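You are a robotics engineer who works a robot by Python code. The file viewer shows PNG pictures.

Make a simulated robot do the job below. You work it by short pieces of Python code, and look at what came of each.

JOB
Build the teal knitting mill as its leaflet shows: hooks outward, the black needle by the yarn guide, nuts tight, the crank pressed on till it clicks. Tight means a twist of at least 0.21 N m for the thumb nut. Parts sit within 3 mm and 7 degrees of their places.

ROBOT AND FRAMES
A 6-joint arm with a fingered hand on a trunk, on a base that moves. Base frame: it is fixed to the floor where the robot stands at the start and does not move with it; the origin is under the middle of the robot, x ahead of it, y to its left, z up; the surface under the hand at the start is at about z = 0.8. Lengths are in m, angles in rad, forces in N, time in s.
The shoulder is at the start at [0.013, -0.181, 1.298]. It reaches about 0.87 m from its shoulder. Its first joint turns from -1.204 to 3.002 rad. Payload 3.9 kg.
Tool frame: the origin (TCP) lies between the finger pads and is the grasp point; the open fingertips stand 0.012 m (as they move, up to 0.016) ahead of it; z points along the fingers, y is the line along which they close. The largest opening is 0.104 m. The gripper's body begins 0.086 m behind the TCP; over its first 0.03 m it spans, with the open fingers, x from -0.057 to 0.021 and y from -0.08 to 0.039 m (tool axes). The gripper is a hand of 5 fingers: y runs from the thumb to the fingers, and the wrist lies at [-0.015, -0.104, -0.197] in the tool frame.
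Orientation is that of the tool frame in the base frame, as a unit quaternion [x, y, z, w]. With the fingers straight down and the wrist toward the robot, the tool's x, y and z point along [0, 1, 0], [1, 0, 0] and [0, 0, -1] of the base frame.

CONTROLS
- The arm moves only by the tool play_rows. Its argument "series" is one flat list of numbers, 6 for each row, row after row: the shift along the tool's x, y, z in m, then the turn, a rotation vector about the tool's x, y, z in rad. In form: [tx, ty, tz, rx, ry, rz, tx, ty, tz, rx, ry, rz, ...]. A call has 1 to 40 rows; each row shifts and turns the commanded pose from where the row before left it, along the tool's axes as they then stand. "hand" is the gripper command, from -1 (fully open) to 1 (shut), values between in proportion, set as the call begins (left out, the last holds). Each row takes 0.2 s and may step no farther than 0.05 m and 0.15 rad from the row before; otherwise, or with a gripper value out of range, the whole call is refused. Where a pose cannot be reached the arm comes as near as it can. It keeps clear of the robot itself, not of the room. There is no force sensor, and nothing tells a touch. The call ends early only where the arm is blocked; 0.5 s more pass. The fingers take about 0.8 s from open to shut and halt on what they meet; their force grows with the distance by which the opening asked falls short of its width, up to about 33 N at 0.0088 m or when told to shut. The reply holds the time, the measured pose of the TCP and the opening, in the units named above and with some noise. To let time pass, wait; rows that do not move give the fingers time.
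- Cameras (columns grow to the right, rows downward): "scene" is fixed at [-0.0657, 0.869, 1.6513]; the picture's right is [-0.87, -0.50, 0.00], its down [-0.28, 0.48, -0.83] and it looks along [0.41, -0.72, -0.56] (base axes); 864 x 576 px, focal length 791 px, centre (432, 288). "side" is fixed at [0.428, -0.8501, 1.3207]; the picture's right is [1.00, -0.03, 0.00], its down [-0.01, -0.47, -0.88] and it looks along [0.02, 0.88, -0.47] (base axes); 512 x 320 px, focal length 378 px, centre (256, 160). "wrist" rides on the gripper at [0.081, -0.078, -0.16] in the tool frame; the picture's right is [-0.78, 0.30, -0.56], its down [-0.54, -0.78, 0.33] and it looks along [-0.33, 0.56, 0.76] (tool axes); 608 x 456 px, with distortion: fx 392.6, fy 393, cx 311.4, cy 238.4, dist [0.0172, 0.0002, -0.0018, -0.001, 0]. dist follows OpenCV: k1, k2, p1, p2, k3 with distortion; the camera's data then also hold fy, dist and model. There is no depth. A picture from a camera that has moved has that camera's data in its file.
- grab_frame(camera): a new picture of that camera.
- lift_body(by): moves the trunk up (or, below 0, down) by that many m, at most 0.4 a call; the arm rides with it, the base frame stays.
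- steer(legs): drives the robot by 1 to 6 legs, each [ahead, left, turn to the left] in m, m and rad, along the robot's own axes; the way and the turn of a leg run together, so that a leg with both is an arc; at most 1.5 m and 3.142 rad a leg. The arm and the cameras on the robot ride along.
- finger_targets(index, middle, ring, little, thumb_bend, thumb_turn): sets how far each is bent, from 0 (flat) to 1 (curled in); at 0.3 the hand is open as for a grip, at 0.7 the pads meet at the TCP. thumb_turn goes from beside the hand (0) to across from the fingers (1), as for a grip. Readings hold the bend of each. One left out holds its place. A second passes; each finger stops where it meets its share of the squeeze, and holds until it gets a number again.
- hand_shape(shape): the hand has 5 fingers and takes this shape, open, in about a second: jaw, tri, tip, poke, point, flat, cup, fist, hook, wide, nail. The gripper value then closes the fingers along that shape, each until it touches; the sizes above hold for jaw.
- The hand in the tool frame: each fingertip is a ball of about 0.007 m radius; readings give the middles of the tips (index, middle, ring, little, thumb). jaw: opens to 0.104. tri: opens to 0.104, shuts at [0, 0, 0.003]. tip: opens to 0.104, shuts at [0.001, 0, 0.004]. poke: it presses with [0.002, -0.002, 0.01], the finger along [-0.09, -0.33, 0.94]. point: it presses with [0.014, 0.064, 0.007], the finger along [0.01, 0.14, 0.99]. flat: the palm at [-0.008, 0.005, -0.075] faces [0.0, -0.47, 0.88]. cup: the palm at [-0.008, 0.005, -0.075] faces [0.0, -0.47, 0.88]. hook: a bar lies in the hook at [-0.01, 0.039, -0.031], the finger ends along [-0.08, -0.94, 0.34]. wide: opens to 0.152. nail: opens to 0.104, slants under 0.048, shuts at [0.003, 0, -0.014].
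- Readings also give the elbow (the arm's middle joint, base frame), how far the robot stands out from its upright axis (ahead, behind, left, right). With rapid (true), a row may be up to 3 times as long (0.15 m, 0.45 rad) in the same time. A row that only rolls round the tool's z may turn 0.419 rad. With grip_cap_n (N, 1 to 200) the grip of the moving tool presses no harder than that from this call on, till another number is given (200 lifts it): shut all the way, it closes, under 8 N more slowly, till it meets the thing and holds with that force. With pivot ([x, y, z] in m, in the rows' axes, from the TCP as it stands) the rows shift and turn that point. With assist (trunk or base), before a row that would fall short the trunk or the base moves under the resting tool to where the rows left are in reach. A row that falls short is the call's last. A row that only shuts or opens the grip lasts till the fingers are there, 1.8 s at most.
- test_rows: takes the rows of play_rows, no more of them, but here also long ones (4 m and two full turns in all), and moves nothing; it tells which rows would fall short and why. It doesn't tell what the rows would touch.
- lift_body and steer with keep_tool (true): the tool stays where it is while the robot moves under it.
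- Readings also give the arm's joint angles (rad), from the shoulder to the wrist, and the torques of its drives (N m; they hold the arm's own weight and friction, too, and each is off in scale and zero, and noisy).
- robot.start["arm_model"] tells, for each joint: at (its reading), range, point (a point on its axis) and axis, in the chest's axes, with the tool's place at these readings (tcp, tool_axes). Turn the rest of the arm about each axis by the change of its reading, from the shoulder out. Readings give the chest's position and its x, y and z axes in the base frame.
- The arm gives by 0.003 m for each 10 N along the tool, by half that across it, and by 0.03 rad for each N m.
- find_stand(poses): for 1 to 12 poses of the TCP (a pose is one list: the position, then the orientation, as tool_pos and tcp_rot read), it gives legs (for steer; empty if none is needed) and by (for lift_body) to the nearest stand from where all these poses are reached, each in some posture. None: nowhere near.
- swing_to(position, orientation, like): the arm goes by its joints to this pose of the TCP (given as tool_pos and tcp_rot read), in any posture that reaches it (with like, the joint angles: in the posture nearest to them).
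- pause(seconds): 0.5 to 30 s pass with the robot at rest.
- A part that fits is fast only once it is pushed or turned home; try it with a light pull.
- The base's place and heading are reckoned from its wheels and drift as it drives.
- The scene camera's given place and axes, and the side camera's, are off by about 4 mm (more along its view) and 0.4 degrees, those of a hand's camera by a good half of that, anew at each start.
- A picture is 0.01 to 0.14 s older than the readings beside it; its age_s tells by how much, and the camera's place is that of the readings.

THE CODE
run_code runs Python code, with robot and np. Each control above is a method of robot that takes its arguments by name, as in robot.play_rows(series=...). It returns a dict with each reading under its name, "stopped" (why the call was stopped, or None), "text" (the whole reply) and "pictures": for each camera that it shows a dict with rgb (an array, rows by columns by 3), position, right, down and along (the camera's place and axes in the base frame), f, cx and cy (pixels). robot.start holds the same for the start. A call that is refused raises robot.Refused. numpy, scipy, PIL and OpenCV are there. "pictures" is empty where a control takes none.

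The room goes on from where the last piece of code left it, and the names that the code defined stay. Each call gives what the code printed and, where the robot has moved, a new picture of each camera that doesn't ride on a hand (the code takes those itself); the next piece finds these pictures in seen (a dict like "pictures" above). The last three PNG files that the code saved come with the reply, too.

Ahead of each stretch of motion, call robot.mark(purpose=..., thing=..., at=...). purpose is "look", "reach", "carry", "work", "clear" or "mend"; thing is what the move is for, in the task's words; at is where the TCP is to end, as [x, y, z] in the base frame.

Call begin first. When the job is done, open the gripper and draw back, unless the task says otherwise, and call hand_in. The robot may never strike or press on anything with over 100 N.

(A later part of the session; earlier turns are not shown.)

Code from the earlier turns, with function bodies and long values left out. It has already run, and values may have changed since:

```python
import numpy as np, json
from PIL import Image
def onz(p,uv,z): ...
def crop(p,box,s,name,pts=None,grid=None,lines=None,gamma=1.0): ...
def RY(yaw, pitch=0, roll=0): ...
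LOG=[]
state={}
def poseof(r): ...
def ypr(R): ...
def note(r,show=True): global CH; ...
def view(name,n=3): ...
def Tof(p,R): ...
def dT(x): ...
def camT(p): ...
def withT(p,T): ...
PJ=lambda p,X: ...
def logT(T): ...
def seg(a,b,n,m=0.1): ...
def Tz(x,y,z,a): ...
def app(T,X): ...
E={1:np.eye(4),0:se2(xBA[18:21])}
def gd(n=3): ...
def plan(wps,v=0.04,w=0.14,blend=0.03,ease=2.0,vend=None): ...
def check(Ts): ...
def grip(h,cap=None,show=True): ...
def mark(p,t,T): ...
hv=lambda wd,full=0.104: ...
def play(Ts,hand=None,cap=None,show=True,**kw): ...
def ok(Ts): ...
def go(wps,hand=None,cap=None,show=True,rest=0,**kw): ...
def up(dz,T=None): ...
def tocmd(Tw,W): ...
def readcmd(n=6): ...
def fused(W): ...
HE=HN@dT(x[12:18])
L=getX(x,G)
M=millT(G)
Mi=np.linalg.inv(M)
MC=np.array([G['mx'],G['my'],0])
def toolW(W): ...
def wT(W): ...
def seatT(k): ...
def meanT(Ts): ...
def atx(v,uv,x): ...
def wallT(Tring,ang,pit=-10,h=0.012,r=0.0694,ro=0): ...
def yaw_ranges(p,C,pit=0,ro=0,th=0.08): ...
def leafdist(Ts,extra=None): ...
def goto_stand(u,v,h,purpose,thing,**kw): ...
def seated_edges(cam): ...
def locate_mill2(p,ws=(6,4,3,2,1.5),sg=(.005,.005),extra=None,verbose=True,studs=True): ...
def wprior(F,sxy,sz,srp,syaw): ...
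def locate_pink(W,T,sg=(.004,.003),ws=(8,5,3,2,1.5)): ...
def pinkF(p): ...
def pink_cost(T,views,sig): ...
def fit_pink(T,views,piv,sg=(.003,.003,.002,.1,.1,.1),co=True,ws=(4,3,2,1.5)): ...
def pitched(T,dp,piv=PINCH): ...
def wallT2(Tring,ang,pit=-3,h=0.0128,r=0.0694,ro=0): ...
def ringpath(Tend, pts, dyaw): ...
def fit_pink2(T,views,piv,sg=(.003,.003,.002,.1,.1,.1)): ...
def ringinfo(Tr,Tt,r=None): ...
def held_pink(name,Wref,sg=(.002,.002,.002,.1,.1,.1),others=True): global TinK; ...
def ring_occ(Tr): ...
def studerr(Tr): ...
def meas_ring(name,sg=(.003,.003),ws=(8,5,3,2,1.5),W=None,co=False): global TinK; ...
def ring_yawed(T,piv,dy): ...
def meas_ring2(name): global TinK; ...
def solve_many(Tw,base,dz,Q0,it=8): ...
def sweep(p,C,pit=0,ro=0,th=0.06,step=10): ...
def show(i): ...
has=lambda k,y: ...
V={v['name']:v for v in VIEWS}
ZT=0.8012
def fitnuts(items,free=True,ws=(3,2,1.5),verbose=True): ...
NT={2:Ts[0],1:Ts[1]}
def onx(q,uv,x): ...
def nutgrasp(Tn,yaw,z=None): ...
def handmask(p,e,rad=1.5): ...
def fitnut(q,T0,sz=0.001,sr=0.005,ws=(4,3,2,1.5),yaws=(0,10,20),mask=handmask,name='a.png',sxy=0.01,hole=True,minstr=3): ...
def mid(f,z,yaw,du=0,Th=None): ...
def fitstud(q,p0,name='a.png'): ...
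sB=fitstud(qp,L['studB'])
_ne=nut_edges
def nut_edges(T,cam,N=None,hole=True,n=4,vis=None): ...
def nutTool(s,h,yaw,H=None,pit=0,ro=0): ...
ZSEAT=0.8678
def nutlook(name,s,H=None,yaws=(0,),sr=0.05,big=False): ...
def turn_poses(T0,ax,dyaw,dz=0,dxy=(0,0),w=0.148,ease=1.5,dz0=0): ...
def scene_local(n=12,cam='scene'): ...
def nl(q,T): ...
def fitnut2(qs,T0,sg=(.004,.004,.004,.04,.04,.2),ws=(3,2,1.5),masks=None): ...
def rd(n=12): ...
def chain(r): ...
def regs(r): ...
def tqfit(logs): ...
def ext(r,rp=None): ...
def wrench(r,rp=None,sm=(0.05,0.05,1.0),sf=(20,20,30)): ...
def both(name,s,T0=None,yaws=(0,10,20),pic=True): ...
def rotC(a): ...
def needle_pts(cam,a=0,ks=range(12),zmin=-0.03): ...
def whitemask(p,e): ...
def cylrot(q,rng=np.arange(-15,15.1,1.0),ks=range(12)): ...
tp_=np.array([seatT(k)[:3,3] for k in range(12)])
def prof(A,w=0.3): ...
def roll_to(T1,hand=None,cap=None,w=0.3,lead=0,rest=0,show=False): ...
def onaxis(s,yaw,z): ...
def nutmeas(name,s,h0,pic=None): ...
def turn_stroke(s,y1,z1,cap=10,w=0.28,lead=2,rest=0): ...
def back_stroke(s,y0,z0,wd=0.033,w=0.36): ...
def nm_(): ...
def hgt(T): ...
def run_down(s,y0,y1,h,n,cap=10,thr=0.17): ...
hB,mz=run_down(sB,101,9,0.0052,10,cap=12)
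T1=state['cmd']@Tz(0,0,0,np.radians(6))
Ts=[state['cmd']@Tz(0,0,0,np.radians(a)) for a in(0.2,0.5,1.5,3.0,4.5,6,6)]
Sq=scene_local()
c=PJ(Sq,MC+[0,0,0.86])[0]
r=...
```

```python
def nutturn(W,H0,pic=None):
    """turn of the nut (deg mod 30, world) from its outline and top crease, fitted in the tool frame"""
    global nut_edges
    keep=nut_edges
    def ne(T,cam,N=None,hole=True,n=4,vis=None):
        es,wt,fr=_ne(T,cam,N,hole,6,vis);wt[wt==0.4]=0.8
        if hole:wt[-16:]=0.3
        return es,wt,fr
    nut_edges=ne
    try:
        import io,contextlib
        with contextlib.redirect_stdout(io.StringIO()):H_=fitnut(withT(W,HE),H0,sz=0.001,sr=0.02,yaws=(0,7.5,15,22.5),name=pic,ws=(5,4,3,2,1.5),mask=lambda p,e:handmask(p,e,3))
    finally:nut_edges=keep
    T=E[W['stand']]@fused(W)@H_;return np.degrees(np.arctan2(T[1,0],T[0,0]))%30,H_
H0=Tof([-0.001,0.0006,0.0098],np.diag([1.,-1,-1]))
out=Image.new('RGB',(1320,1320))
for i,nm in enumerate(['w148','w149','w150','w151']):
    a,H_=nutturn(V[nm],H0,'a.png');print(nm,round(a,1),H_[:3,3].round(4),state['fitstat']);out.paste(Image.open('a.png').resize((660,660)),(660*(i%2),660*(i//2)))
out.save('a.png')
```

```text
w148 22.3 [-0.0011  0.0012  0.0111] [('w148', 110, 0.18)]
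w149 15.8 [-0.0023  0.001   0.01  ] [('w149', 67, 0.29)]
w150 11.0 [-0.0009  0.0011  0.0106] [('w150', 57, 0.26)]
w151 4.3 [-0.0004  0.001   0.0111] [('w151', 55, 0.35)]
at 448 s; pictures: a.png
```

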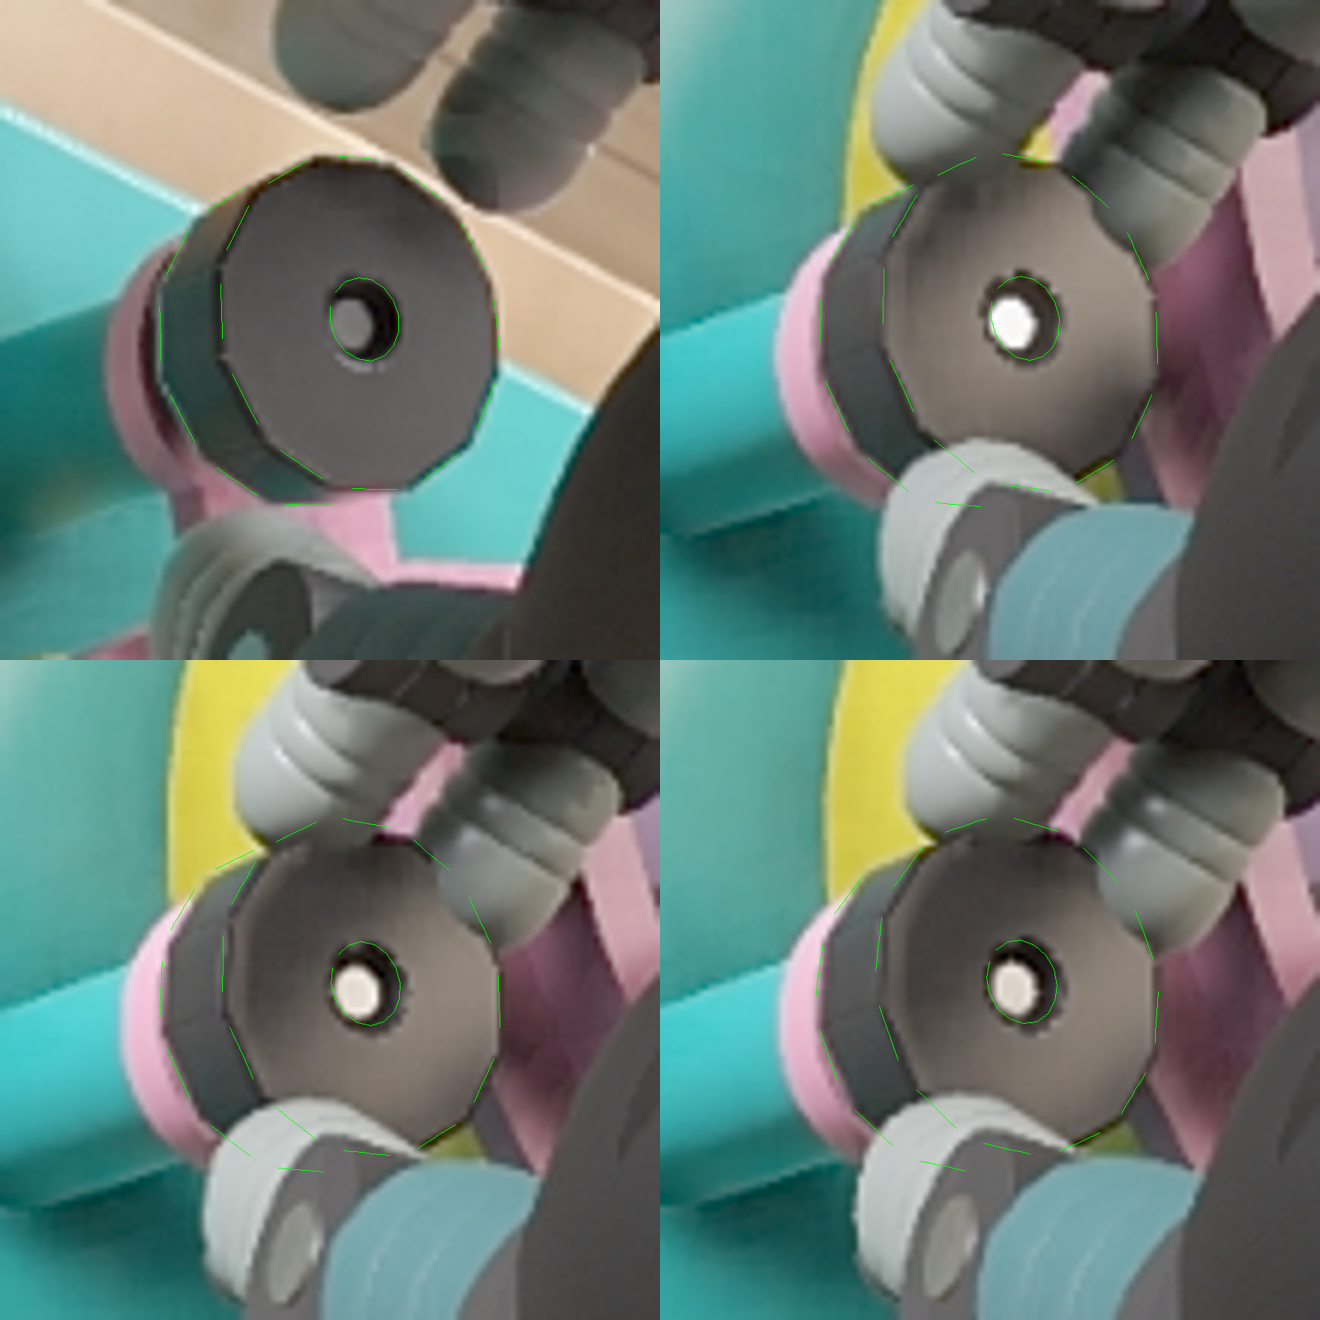

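```python
def slow_turn(deg,cap=None,close=False,st=4.0):
    n=int(np.ceil(deg/st));a=list(np.linspace(0,deg,n+1)[1:])
    if close:a=[0.05,0.1,0.2]+a
    Ts=[state['cmd']@Tz(0,0,0,np.radians(x)) for x in a];mark('work','thumb nut',Ts[-1])
    return play(Ts,hand=1 if close else None,cap=cap,show=False)
def tstat(pic=None):
    nm=nm_();W=V[nm]=view(nm,2);a,H_=nutturn(W,H0,pic);x=wrench(LOG[-1])[0];e=logT(np.linalg.inv(state['cmd'])@Tof(*poseof(state['r'])))
    print(nm,'t',state['r']['time'],'yaw',ypr(poseof(W['r'])[1])[0],'nut %.1f'%a,(H_[:3,3]*1000).round(1),'F',x[:3].round(1),'Mz',x[5].round(2),'lag',np.degrees(e[5]).round(2),(np.array(state['r']['fingertips'])[[0,1,4]]*1000).round(1).tolist());return a,x[5]
back_stroke(sB,90,0.8805);tstat()
slow_turn(24,cap=18,close=True);tstat('a.png')
```

```text
w152 t 450.2 yaw 90.8 nut 9.9 [-1.7  1.  10.3] F [-0.2 -0.6  0.8] Mz 0.05 lag -0.75 [[8.9, 24.3, 3.2], [-8.7, 24.5, 3.8], [0.0, -24.6, 3.2]]
w153 t 452.8 yaw 67.27 nut 9.9 [-3.4  0.6 10. ] F [-4.7  2.4  0.2] Mz 0.28 lag -1.22 [[9.4, 12.5, 3.4], [-7.8, 17.3, 3.8], [-3.5, -18.1, 2.3]]
at 453 s; pictures: scene, side, a.png
```

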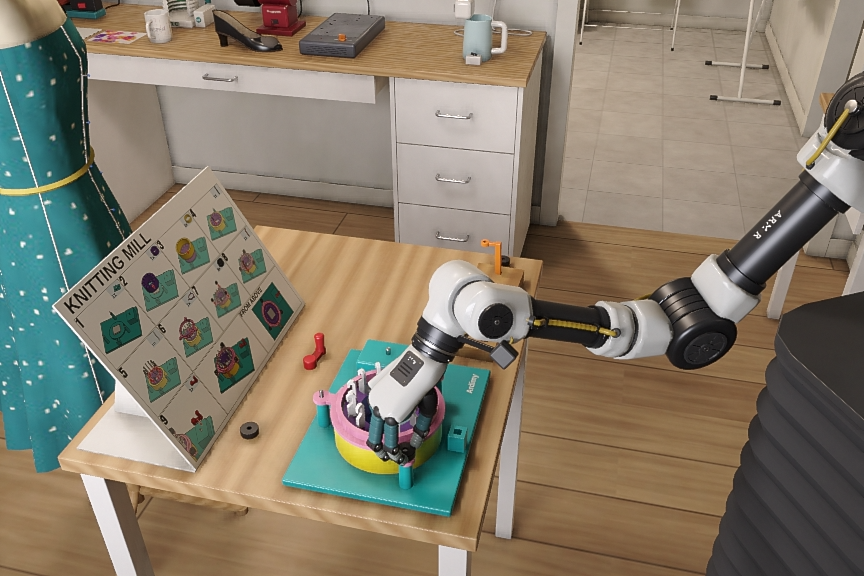

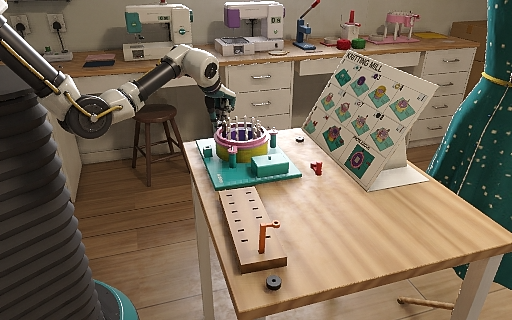

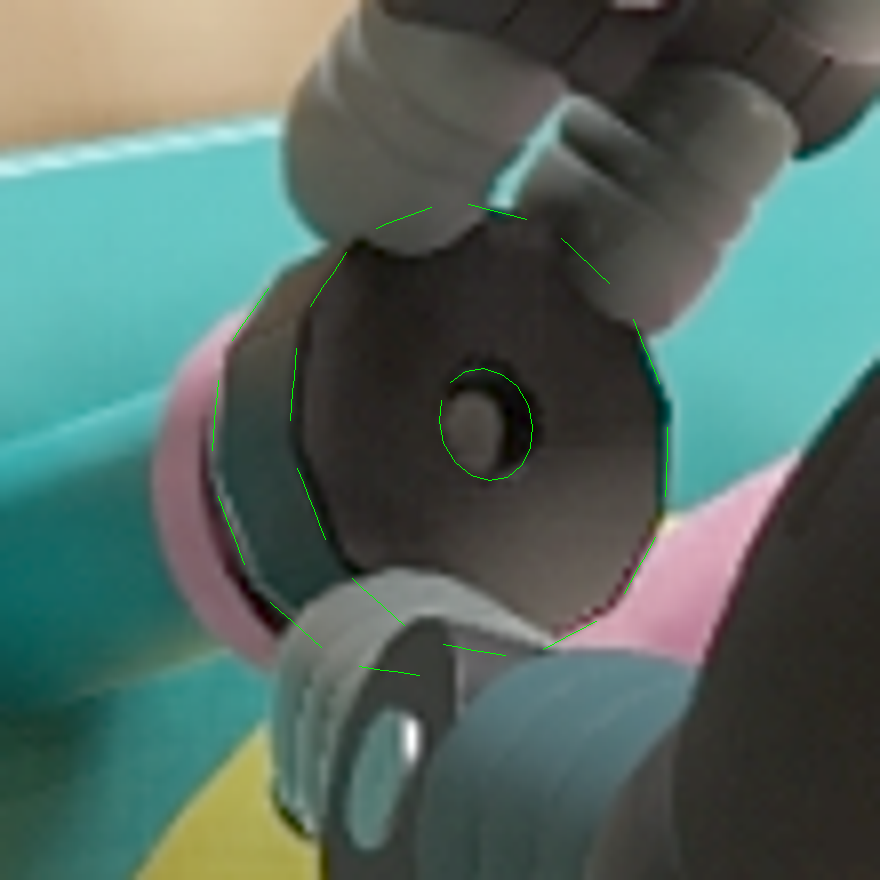

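```python
def handballs(w,shape='tri'):
    a=w/2+0.0075;d=a-0.020
    ch=[[(0,-a,.003,.008),(0,-.029-.6*d,-.019,.010),(0,-.036-.3*d,-.048,.013),(0,-.046,-.075,.018),(-.005,-.058,-.11,.02)],
        [(.009,a,.004,.007),(.0095,.027+.85*d,-.012,.008),(.0105,.034+.5*d,-.036,.0085),(.012,.028,-.078,.011)],
        [(-.009,a,.004,.007),(-.009,.031+.85*d,-.011,.008),(-.009,.045+.5*d,-.034,.0085),(-.009,.032,-.08,.011)],
        [(-.025,-.006,-.056,.007),(-.027,.0,-.04,.008),(-.028,.024,-.039,.0085),(-.028,.028,-.08,.011)],
        [(-.036,-.008,-.062,.007),(-.04,-.002,-.048,.008),(-.044,.016,-.047,.008),(-.047,.018,-.085,.011)],
        [(.005,.02,-.09,.016),(.005,-.06,-.135,.02)],[(-.04,.015,-.095,.016),(-.035,-.06,-.135,.02)],[(.081,-.078,-.165,.028),(.04,-.09,-.17,.015)]]
    if shape=='tip':ch[1]=[(0,a,.004,.007),(.003,.027+.85*d,-.012,.008),(.007,.034+.5*d,-.036,.0085),(.012,.028,-.078,.011)];ch[2]=[(-.008,-.004,-.0475,.007),(-.009,.005,-.033,.008),(-.009,.031,-.033,.0085),(-.009,.032,-.08,.011)]
    return np.concatenate([np.linspace(p,q,6) for c in ch for p,q in zip(c[:-1],c[1:])])
def clear_(Ts,w,X,shape='tri',dense=3):
    B=handballs(w,shape);best=(9,)
    for i,(a,b) in enumerate(zip([Ts[0]]+Ts[:-1],Ts)):
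        for f in np.linspace(0,1,dense+1)[1:]:
            T=E[state['stand']]@a@dT(f*logT(np.linalg.inv(a)@b));d=np.linalg.norm(app(T,B[:,:3])[:,None]-X[None,:,:3],axis=2)-B[:,3:]-X[None,:,3]
            if d.min()<best[0]:j=np.unravel_index(d.argmin(),d.shape);best=(round(float(d.min()),4),i,B[j[0]].round(3).tolist())
    return best
def mw(u,v,z):p=app(M,np.array([u,v,0.]));return np.r_[p[:2],z]
GUIDEB=np.r_[np.c_[seg(mw(-.085,-.452,.825),mw(-.085,-.452,.884),10,0),np.full(10,.007)],np.c_[seg(mw(-.085,-.452,.884),mw(-.057,-.453,.884),6,0),np.linspace(.006,.0095,6)]]
NEEDB=np.concatenate([np.c_[app(seatT(k),np.array([(x,0,z) for x in(-.003,.003) for z in(-.003,-.008,-.014,-.022)])),np.full(8,.0035)] for k in range(12)])
print(app(Mi,L['nut3']),app(Mi,L['eye']))
# nut3 from the older close picture and the side camera
q42=withT(V['w42'],wT(V['w42']));T3=Tz(L['nut3'][0],L['nut3'][1],ZT+0.0036,0)
p=onz(q42,[(297.5,232.6)],ZT+0.0134)[0];T3[:2,3]=p[:2];print(p)
T3=fitnut(q42,T3,sz=0.0003,mask=lambda p_,e:(e[:,1]<240+(e[:,0]-280)*-0.1)|(e[:,0]<284),name='a.png',ws=(2,1.5));print(T3[:3,3],np.degrees(np.arctan2(T3[1,0],T3[0,0]))%30)
Dq=gd(16);Dq['name']='side';print(onz(Dq,[(PJ(Dq,L['nut3'])[0])],0.8147))
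T3s=fitnut(Dq,T3,sz=0.0003,name='b.png',ws=(3,2.4));print(T3s[:3,3])
Ei=np.linalg.inv(E[5])
for yaw in(-5,-15,-25,-35):
    Tg=nutgrasp(T3,yaw,0.8138);a_=state['cmd']
    wps=[up(0.035),Ei@Tof(mw(-0.04,-0.05,0.94),RY(45)),Ei@Tof(mw(-0.01,-0.33,0.90),RY(5)),Ei@Tof(mw(0.0,-0.47,0.855),RY(yaw)),Ei@Tof(mw(-0.03,-0.52,0.838),RY(yaw)),Ei@up(0.019,Tg)]
    Ts=plan(wps,v=0.04,w=0.14);print(yaw,str(ok(Ts+[Ei@Tg]))[:90],check(Ts),clear_(Ts+[Ei@Tg],0.044,GUIDEB),clear_(Ts[:12],0.044,NEEDB))
```

```text
[-0.08388187 -0.51931314  0.81477396] [-0.05719917 -0.45264493  0.88874676]
[ 0.47129402 -0.35411194  0.8146    ]
  nut fit 34.5 ('w42', 51, 0.1) sd [ 0.15  0.28  0.3   4.91  4.94 52.05]
[ 0.47121022 -0.35437043  0.8047649 ] 11.29126609798488
[[ 0.47093886 -0.3539916   0.8147    ]]
  nut fit 40.0 ('side', 73, 0.12) sd [ 0.23  0.38  0.3   4.96  4.98 46.22]
[ 0.47129065 -0.35363309  0.80475861]
-5 None (np.float64(0.0), np.float64(0.4), np.float64(0.29), array([-0.75,  1.28,  0.  ,  1.17,  0.76, -0.26,  1.19])) (-0.0038, 16, [0.0, -0.037, -0.036, 0.012]) (0.0081, 3, [-0.009, 0.03, 0.004, 0.007])
-15 None (np.float64(0.0), np.float64(0.43), np.float64(0.26), array([-0.72,  1.27,  0.  ,  1.2 ,  0.63, -0.4 ,  1.43])) (-0.005, 17, [0.0, -0.037, -0.036, 0.012]) (0.0081, 3, [-0.009, 0.03, 0.004, 0.007])
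-25 None (np.float64(0.0), np.float64(0.51), np.float64(0.24), array([-0.65,  1.24,  0.  ,  1.22,  0.6 , -0.57,  1.54])) (-0.0038, 17, [0.0, -0.037, -0.036, 0.012]) (0.0082, 3, [-0.009, 0.03, 0.004, 0.007])
-35 None (np.float64(0.0001), np.float64(0.59), np.float64(0.23), array([-0.53,  1.19,  0.  ,  1.22,  0.58, -0.76,  1.6 ])) (-0.0023, 18, [0.0, -0.038, -0.042, 0.012]) (0.008, 3, [-0.009, 0.03, 0.004, 0.007])
at 453 s; pictures: scene, side, a.png, b.png
```

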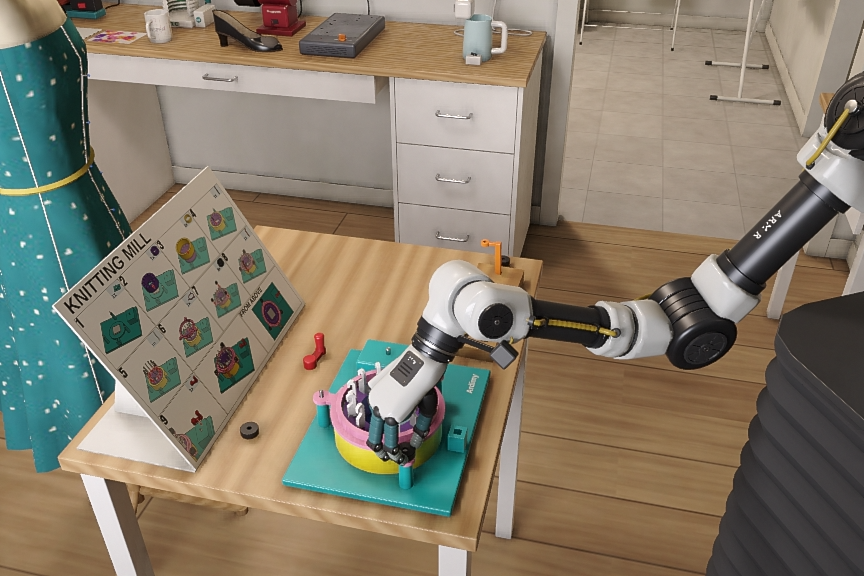

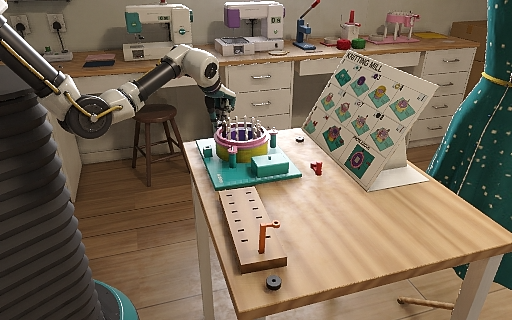

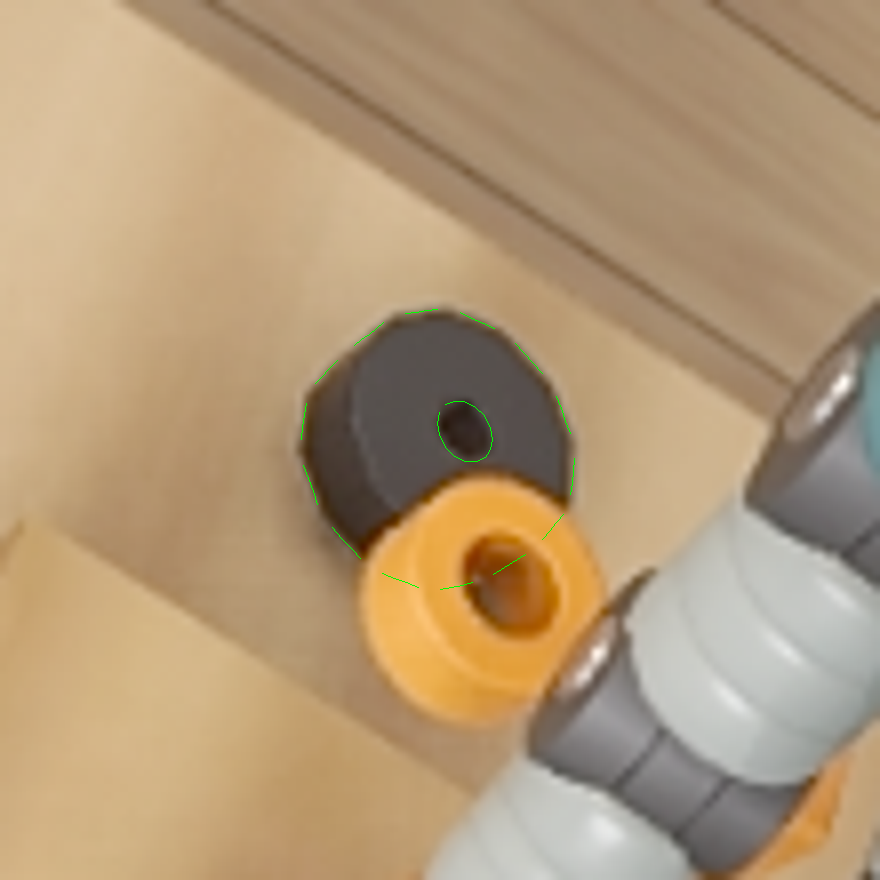

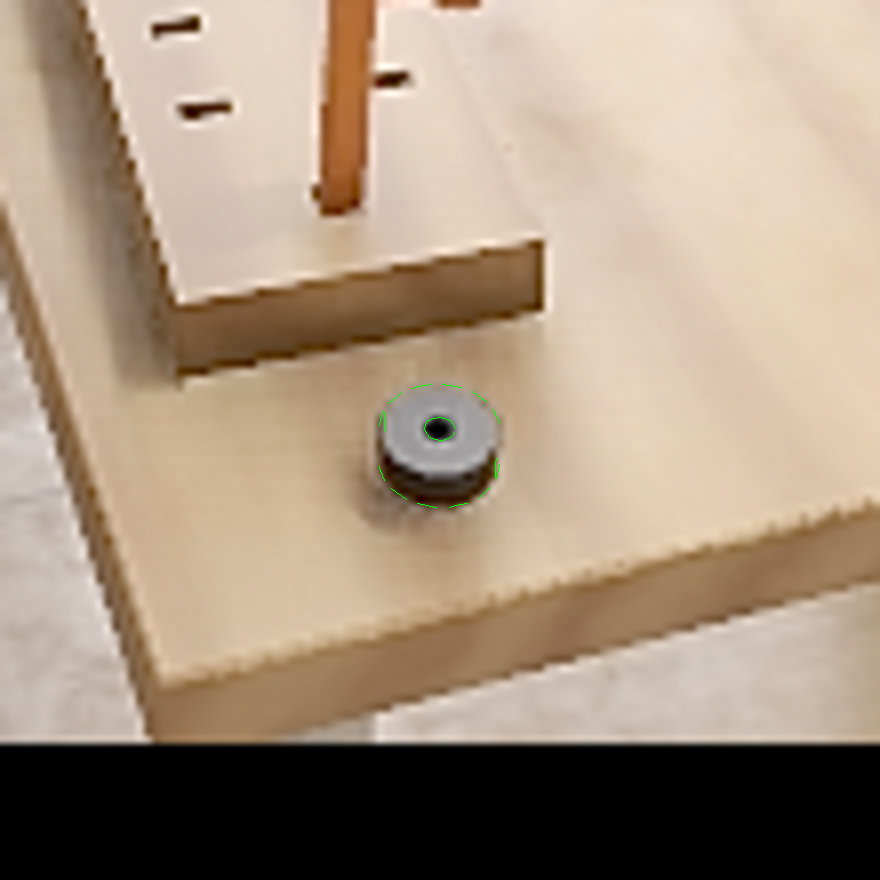

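```python
NT[3]=T3.copy()
for yaw in(-4,-19,-34):
  Tg=nutgrasp(T3,yaw,0.8138)
  print('final',yaw,clear_([Ei@up(0.03,Tg),Ei@Tg],0.044,GUIDEB))
  for var in(0,1,2):
    if var==0:tail=[Ei@Tof(mw(-0.075,-0.44,0.925),RY(yaw)),Ei@Tof(mw(-0.083,-0.515,0.905),RY(yaw))]
    elif var==1:tail=[Ei@Tof(mw(-0.035,-0.44,0.915),RY(yaw)),Ei@Tof(mw(-0.055,-0.525,0.885),RY(yaw))]
    else:tail=[Ei@Tof(mw(0.0,-0.44,0.90),RY(yaw)),Ei@Tof(mw(-0.025,-0.535,0.865),RY(yaw))]
    wps=[up(0.04),Ei@Tof(mw(-0.04,-0.02,0.94),RY(50))]+tail+[Ei@up(0.02,Tg)]
    Ts=plan(wps,v=0.04,w=0.14);print(yaw,var,len(Ts),str(ok(Ts+[Ei@Tg]))[:70],check(Ts)[:3],clear_(Ts+[Ei@Tg],0.044,GUIDEB),clear_(Ts[:12],0.044,NEEDB)[0])
```

```text
final -4 (0.042, 1, [0.0, -0.046, -0.075, 0.018])
-4 0 21 row 10, 11, 12, 13, 14, 15, 16, 17 (row 10: the arm can't take that po (np.float64(0.6251), np.float64(0.0), np.float64(1.66)) (0.0171, 16, [0.009, 0.03, 0.004, 0.007]) 0.0129
-4 1 21 row 11, 12, 13, 14, 15, 16, 17 (row 11: the arm can't take that pose f (np.float64(0.2085), np.float64(0.05), np.float64(1.18)) (0.0025, 16, [0.0, -0.03, 0.003, 0.008]) 0.0129
-4 2 21 None (np.float64(0.0001), np.float64(0.39), np.float64(0.32)) (0.0036, 16, [0.0, -0.031, -0.001, 0.008]) 0.0129
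final -19 (0.0302, 1, [0.0, -0.046, -0.075, 0.018])
-19 0 21 row 11, 12, 13, 14, 15, 17 (row 11: the arm can't take that pose from  (np.float64(0.4603), np.float64(0.18), np.float64(0.58)) (0.018, 16, [0.009, 0.03, 0.004, 0.007]) 0.0129
-19 1 21 row 12, 13, 14 (row 12: the arm can't take that pose from this posture (np.float64(0.1142), np.float64(0.17), np.float64(0.38)) (0.0005, 16, [0.0, -0.03, 0.003, 0.008]) 0.0129
-19 2 21 None (np.float64(0.0001), np.float64(0.44), np.float64(0.25)) (0.0046, 16, [0.0, -0.032, -0.006, 0.009]) 0.0129
final -34 (0.018, 1, [0.0, -0.046, -0.075, 0.018])
-34 0 21 row 11, 12, 13, 14, 16 (row 11: the arm can't take that pose from this (np.float64(0.2167), np.float64(0.41), np.float64(0.51)) (0.0136, 17, [0.0, -0.03, 0.003, 0.008]) 0.0129
-34 1 21 row 13, 14 (row 13: the arm can't take that pose from this posture; sh (np.float64(0.0319), np.float64(0.38), np.float64(0.26)) (-0.0018, 17, [0.0, -0.03, 0.003, 0.008]) 0.0129
-34 2 21 None (np.float64(0.0001), np.float64(0.58), np.float64(0.19)) (0.0083, 16, [0.0, -0.033, -0.01, 0.009]) 0.0129
at 453 s; pictures: scene, side
```

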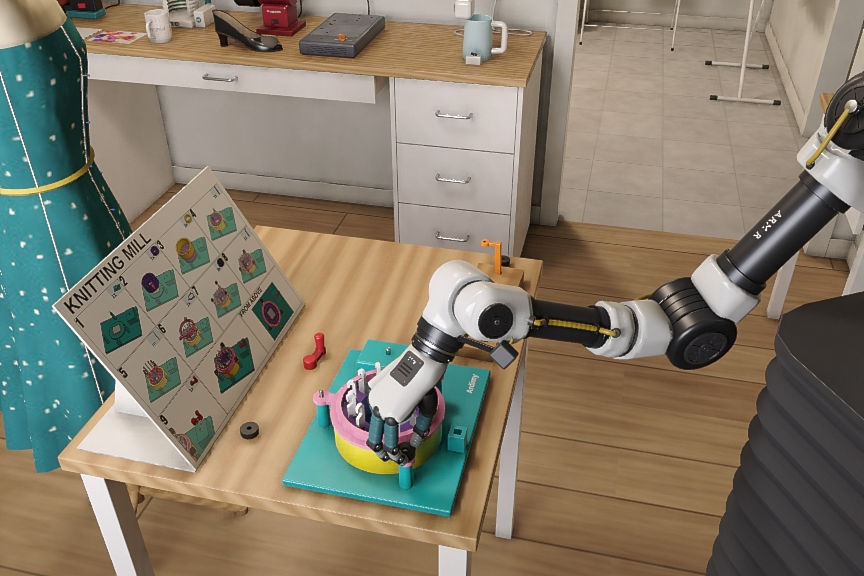

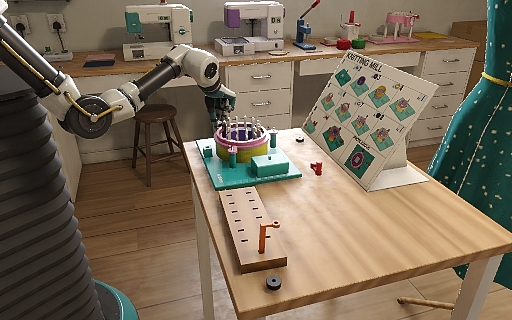

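```python
yaw=-30;Tg=nutgrasp(T3,yaw,0.8138)
wps=[up(0.04),Ei@Tof(mw(-0.035,-0.02,0.94),RY(50)),Ei@Tof(mw(0.025,-0.44,0.885),RY(yaw+6)),Ei@Tof(mw(0.0,-0.54,0.85),RY(yaw)),Ei@up(0.02,Tg)]
Ts=[state['cmd']@Tz(0,0,0,-0.002)]+plan(wps,v=[0.02,0.04,0.045,0.04,0.03],w=0.14);bad=ok(Ts+[Ei@Tg]);cg=clear_(Ts+[Ei@Tg],0.042,GUIDEB);cn=clear_(Ts[:14],0.042,NEEDB);print(len(Ts),bad,check(Ts),cg,cn)
if not bad and cg[0]>0.015 and cn[0]>0.005:
    mark('clear','thumb nut',Ts[3]);play(Ts[:4],hand=hv(0.042),show=False) if False else None
    mark('reach','thumb nut',Ei@Tg);play(Ts+[Ts[-1]],hand=hv(0.042))
    nm=nm_();W=V[nm]=view(nm);q=withT(W,wT(W));print(nm,W['r']['fingertips'])
    crop(W,(0,0,608,456),2,'a.png',grid=50,lines=nl(q,T3))
```

```text
23 None (np.float64(0.0001), np.float64(0.55), np.float64(0.31), array([-0.6 ,  1.22,  0.  ,  1.22,  0.59, -0.66,  1.59])) (0.0213, 23, [0.0, -0.046, -0.075, 0.018]) (0.0132, 5, [0.009, 0.028, 0.004, 0.007])
t 458.6 stop None p [ 0.4765 -0.3498  0.8331] ypr [-29.43   0.16  -0.04] w 0.0437 q [-0.634, 1.253, 0.0, 1.25, 0.593, -0.661, 1.62]
  err(tool axes) mm [3.8 5.1 0.7] deg [ 0.16 -0.04 -0.52]
w154 [[0.008, 0.0287, 0.004], [-0.0087, 0.0288, 0.0038], [-0.026, -0.0072, -0.0552], [-0.0372, -0.0081, -0.0617], [0.0004, -0.0283, 0.0029]]
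at 459 s; pictures: scene, side, a.png
```

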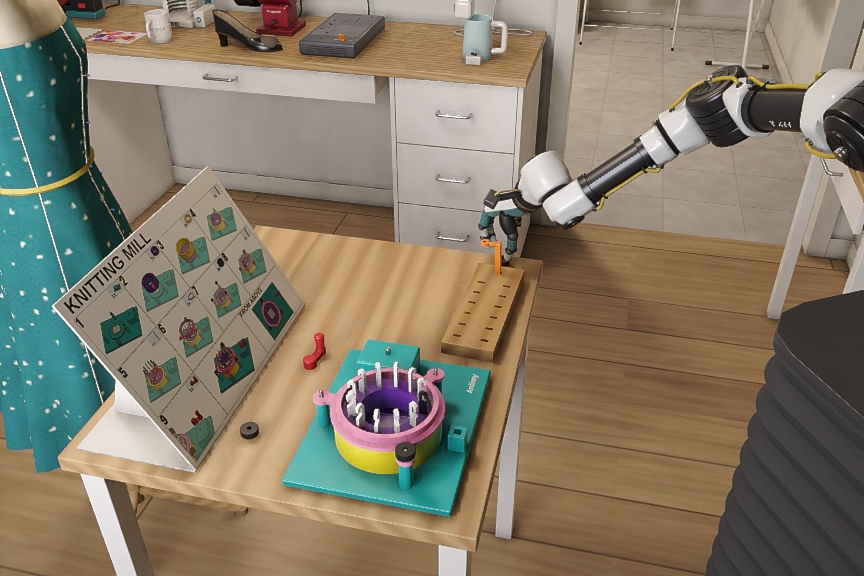

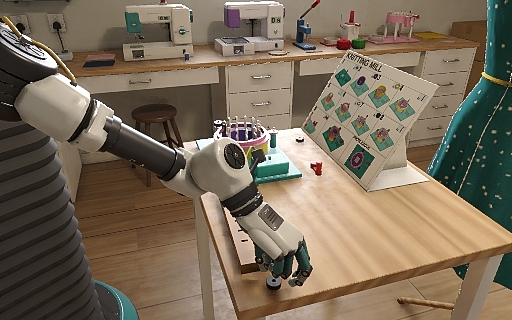

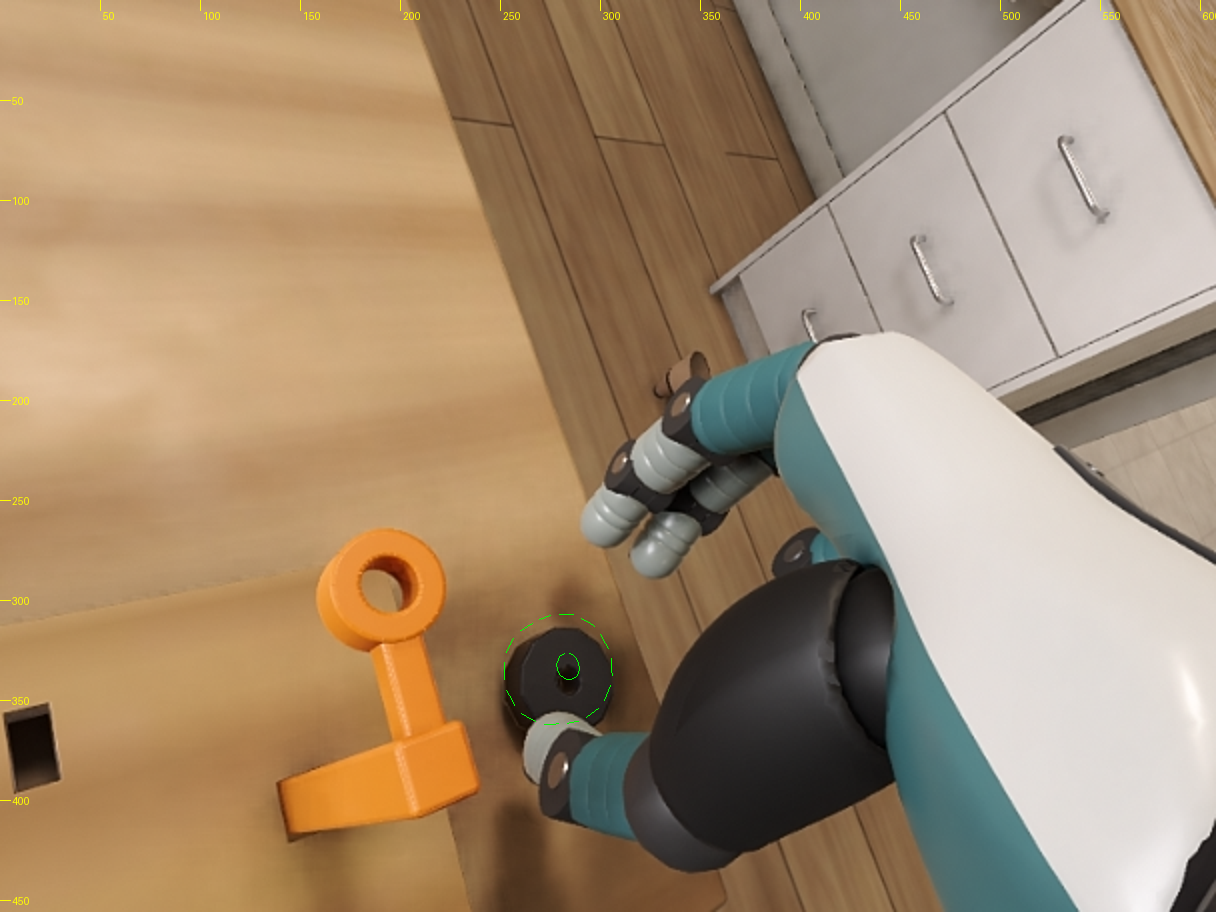

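```python
Tr,e_=readcmd();print(Tr[:3,3],state['cmd'][:3,3],ypr(Tr[:3,:3]),e_);print(state['r']['text'][:300])
print(wrench(LOG[-1])[0].round(2))
p=onz(q,[(284.5,340)],ZT+0.0134)[0];T0=T3.copy();T0[:2,3]=p[:2]
Tn=fitnut(q,T0,sz=0.0005);print(Tn[:3,3],np.degrees(np.arctan2(Tn[1,0],Tn[0,0]))%30, app(np.linalg.inv(toolW(W)),Tn[:3,3]))
print(toolW(W)[:3,3],camT(W)[:3,3],(Tof(*poseof(W['r']))@HE)[:3,3])
```

```text
[ 0.47651438 -0.34963914  0.83510021] [ 0.47018169 -0.35056362  0.8338    ] [-29.3   -0.03   0.07] 0.0002966882169124029
time: 458.6
tool_pos: [0.4765, -0.3498, 0.8331]
tcp_rot: [0.863, 0.504, -0.001, -0.001]
gripper_width: 0.0437
shape: tri
bend: [0.54, 0.54, 0.95, 0.96, 0.53, 1.0]
fingertips: [[0.008, 0.0287, 0.004], [-0.0087, 0.0288, 0.0038], [-0.026, -0.0072, -0.0552], [-0.0372, -0.0081, -0.0617], [0.0004, -0.0283
[-1.01  0.41  0.62 -0.   -0.   -0.05]
  nut fit 30.4 ('w154', 56, 0.16) sd [ 0.1   0.28  0.43  4.93  4.93 33.87]
[ 0.46780964 -0.35416836  0.80459651] 11.052126763742471 [-0.0056687  -0.00711752  0.02917754]
[ 0.47687326 -0.35277634  0.83375188] [ 0.4464 -0.2412  0.9933] [ 0.45036206 -0.24380641  0.9931208 ]
at 459 s; pictures: scene, side, a.png
```

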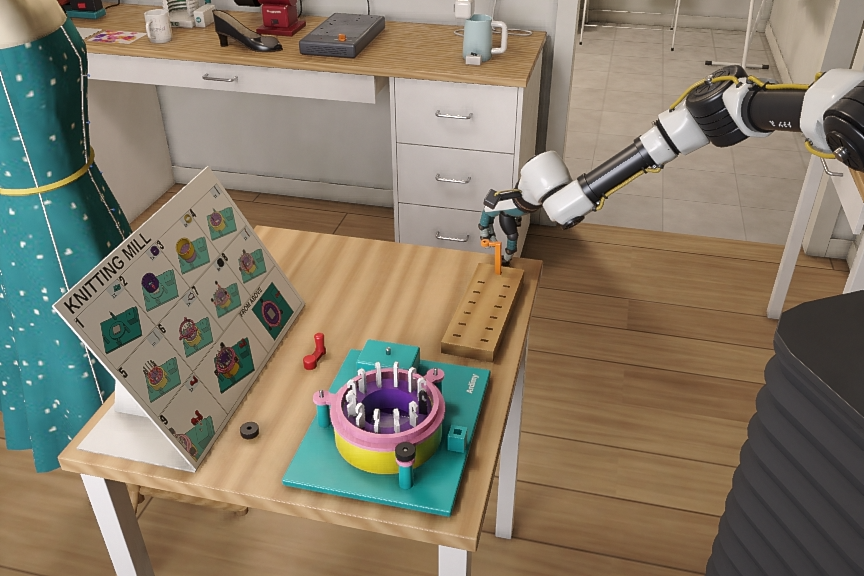

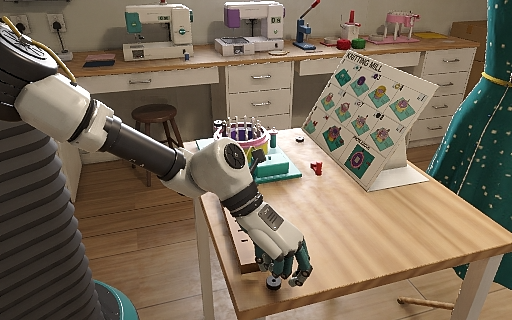

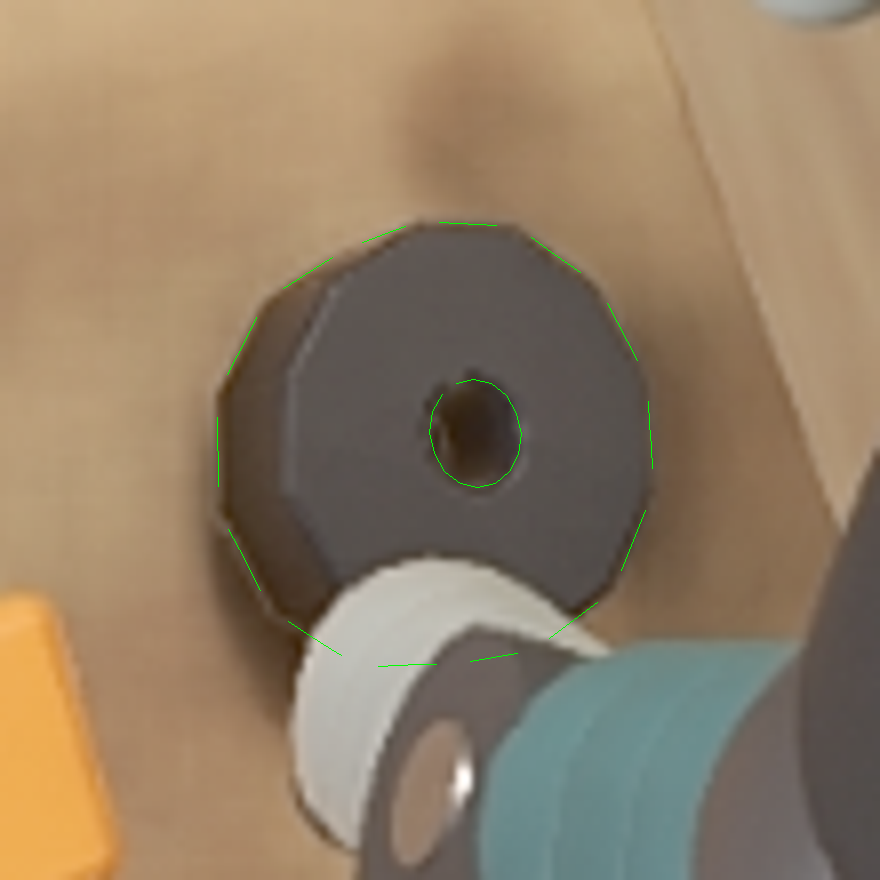

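```python
Tr2,e_=readcmd(10);print(Tr2[:3,3],ypr(Tr2[:3,:3]))
Tr=meanT([Tr,Tr2,Tof(*poseof(state['r']))]);print(Tr[:3,3],ypr(Tr[:3,:3]));state['cmd']=Tr
NOFF=np.array([0.0002,0.0004,0])
Tg=nutgrasp(Tn,-32,Tn[2,3]+0.0049+0.0040);Tc=tocmd(Tg,W)
Ts=plan([up(0.012,Tc),Tc],v=[0.008,0.005],ease=1.5);bad=ok(Ts);print(len(Ts),bad,check(Ts),clear_(Ts,0.042,GUIDEB))
if not bad:
    mark('reach','thumb nut',Tc);play(Ts+[Ts[-1]])
    grip(1,9)
    mark('carry','thumb nut',up(0.014));go([up(0.014)],v=0.006,ease=1)
    nm=nm_();W=V[nm]=view(nm);print(W['r']['fingertips'])
    HN=fitnut(withT(W,HE),np.linalg.inv(Tg)@Tn,sz=0.002,yaws=(0,),sr=0.05);print(nm,HN[:3,3],HN[:3,2])
```

```text
[ 0.47648965 -0.34963763  0.8350896 ] [-29.3   -0.03   0.07]
[ 0.47650134 -0.34969226  0.83442994] [-29.34   0.03   0.03]
6 None (np.float64(0.0001), np.float64(0.57), np.float64(0.06), array([-0.49,  1.13,  0.  ,  1.19,  0.51, -0.72,  1.54])) (0.0217, 5, [0.0, -0.046, -0.075, 0.018])
t 460.1 stop None p [ 0.4652 -0.3517  0.8167] ypr [-31.85  -0.06   0.1 ] w 0.0437 q [-0.555, 1.162, 0.0, 1.227, 0.52, -0.71, 1.606]
  err(tool axes) mm [-1.5 -1.2 -2.5] deg [ 0.08  0.06 -0.01]
t 461.7 stop None p [ 0.4652 -0.3518  0.8168] ypr [-31.85  -0.06   0.1 ] w 0.0213 q [-0.555, 1.162, 0.0, 1.227, 0.52, -0.71, 1.606]
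  err(tool axes) mm [-1.6 -1.1 -2.6] deg [ 0.08  0.06 -0.01]
  bend [0.62, 0.64, 0.95, 0.96, 0.61, 1.0] tips [[0.009, 0.0166, 0.0042], [-0.0086, 0.0152, 0.0037], [-0.026, -0.0072, -0.0552], [-0.0372, -0.0081, -0.0617], [0.0004, -0.0199, 0.0027]]
t 463.0 stop None p [ 0.4673 -0.3508  0.8293] ypr [-31.85  -0.06   0.1 ] w 0.0179 q [-0.668, 1.251, 0.0, 1.276, 0.557, -0.681, 1.71]
  err(tool axes) mm [ 0.4  0.1 -1.1] deg [ 0.08  0.06 -0.01]
[[0.0091, 0.0161, 0.0038], [-0.0083, 0.0144, 0.0041], [-0.0256, -0.0051, -0.0648], [-0.0371, -0.0051, -0.0706], [0.0002, -0.0201, 0.0032]]
  nut fit 10.4 ('w155', 28, 0.3) sd [ 0.34  0.78  1.12 39.45 30.76 60.36]
w155 [-0.00051957  0.00422374  0.01043427] [-0.0257288   0.00712142 -0.99964359]
at 463 s; pictures: scene, side, a.png
```

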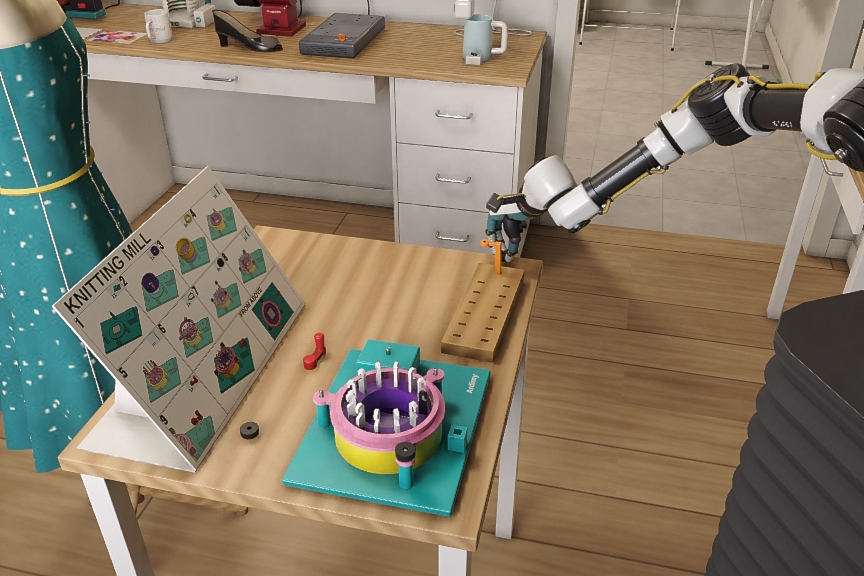

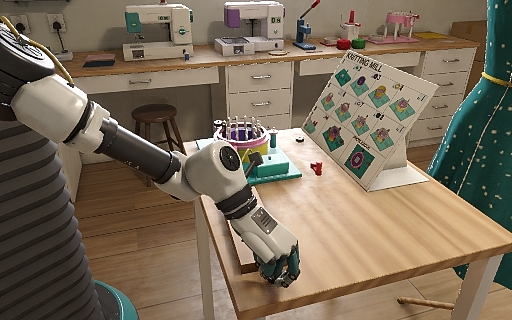

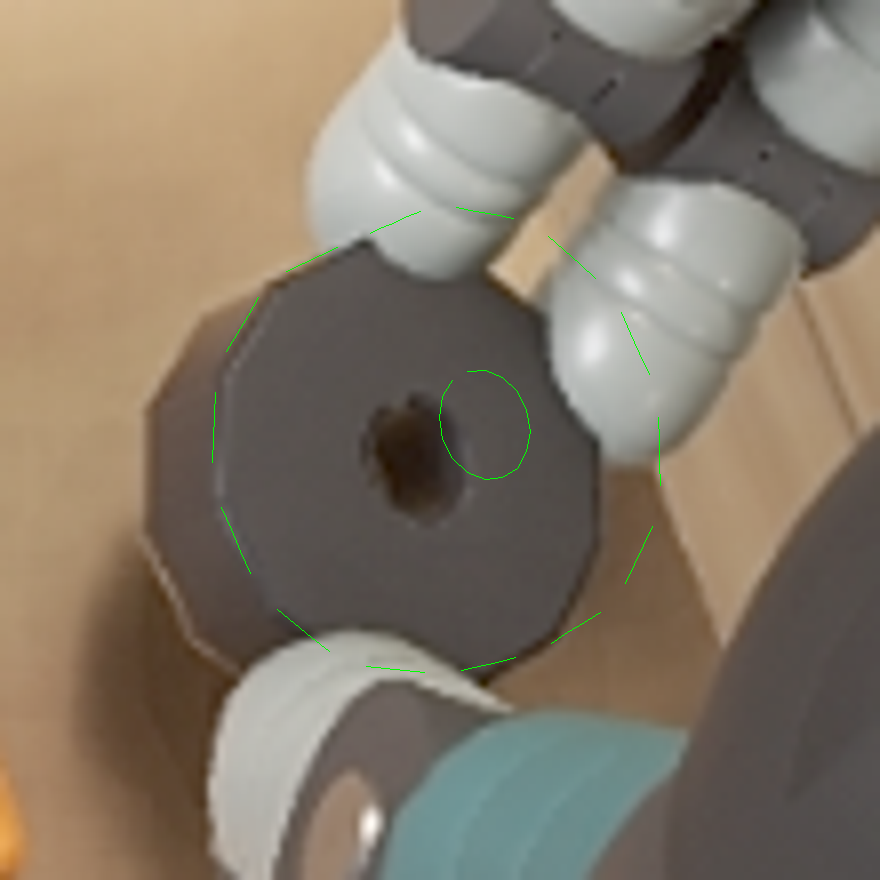

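```python
def heldnut(W,name='a.png',sr=0.05,z0=(0.008,0.011,0.014)):
    import io,contextlib
    best=None;qh=withT(W,HE)
    for z in z0:
        with contextlib.redirect_stdout(io.StringIO()) as f_:H_=fitnut(qh,Tof([0.0005,0,z],np.diag([1.,-1,-1])),sz=0.002,yaws=(0,10,20),sr=sr,name=None,ws=(5,4,3,2,1.5))
        sc=float(f_.getvalue().split()[2])
        if best is None or sc>best[0]:best=(sc,H_)
    H_=fitnut(qh,best[1],sz=0.003,yaws=(0,),sr=sr,name=name,ws=(2,1.5));print('  held',(H_[:3,3]*1000).round(1),H_[:3,2].round(3),(np.array(W['r']['fingertips'])[[0,1,4]]*1000).round(1).tolist());return H_
HN=heldnut(W)
```

```text
nut fit 22.9 ('w155', 45, 0.18) sd [ 0.42  0.41  0.71 31.93 24.93 35.95]
  held [ 2.7 -0.4 10.3] [-0.007  0.032 -0.999] [[9.1, 16.1, 3.8], [-8.3, 14.4, 4.1], [0.2, -20.1, 3.2]]
at 463 s; pictures: a.png
```

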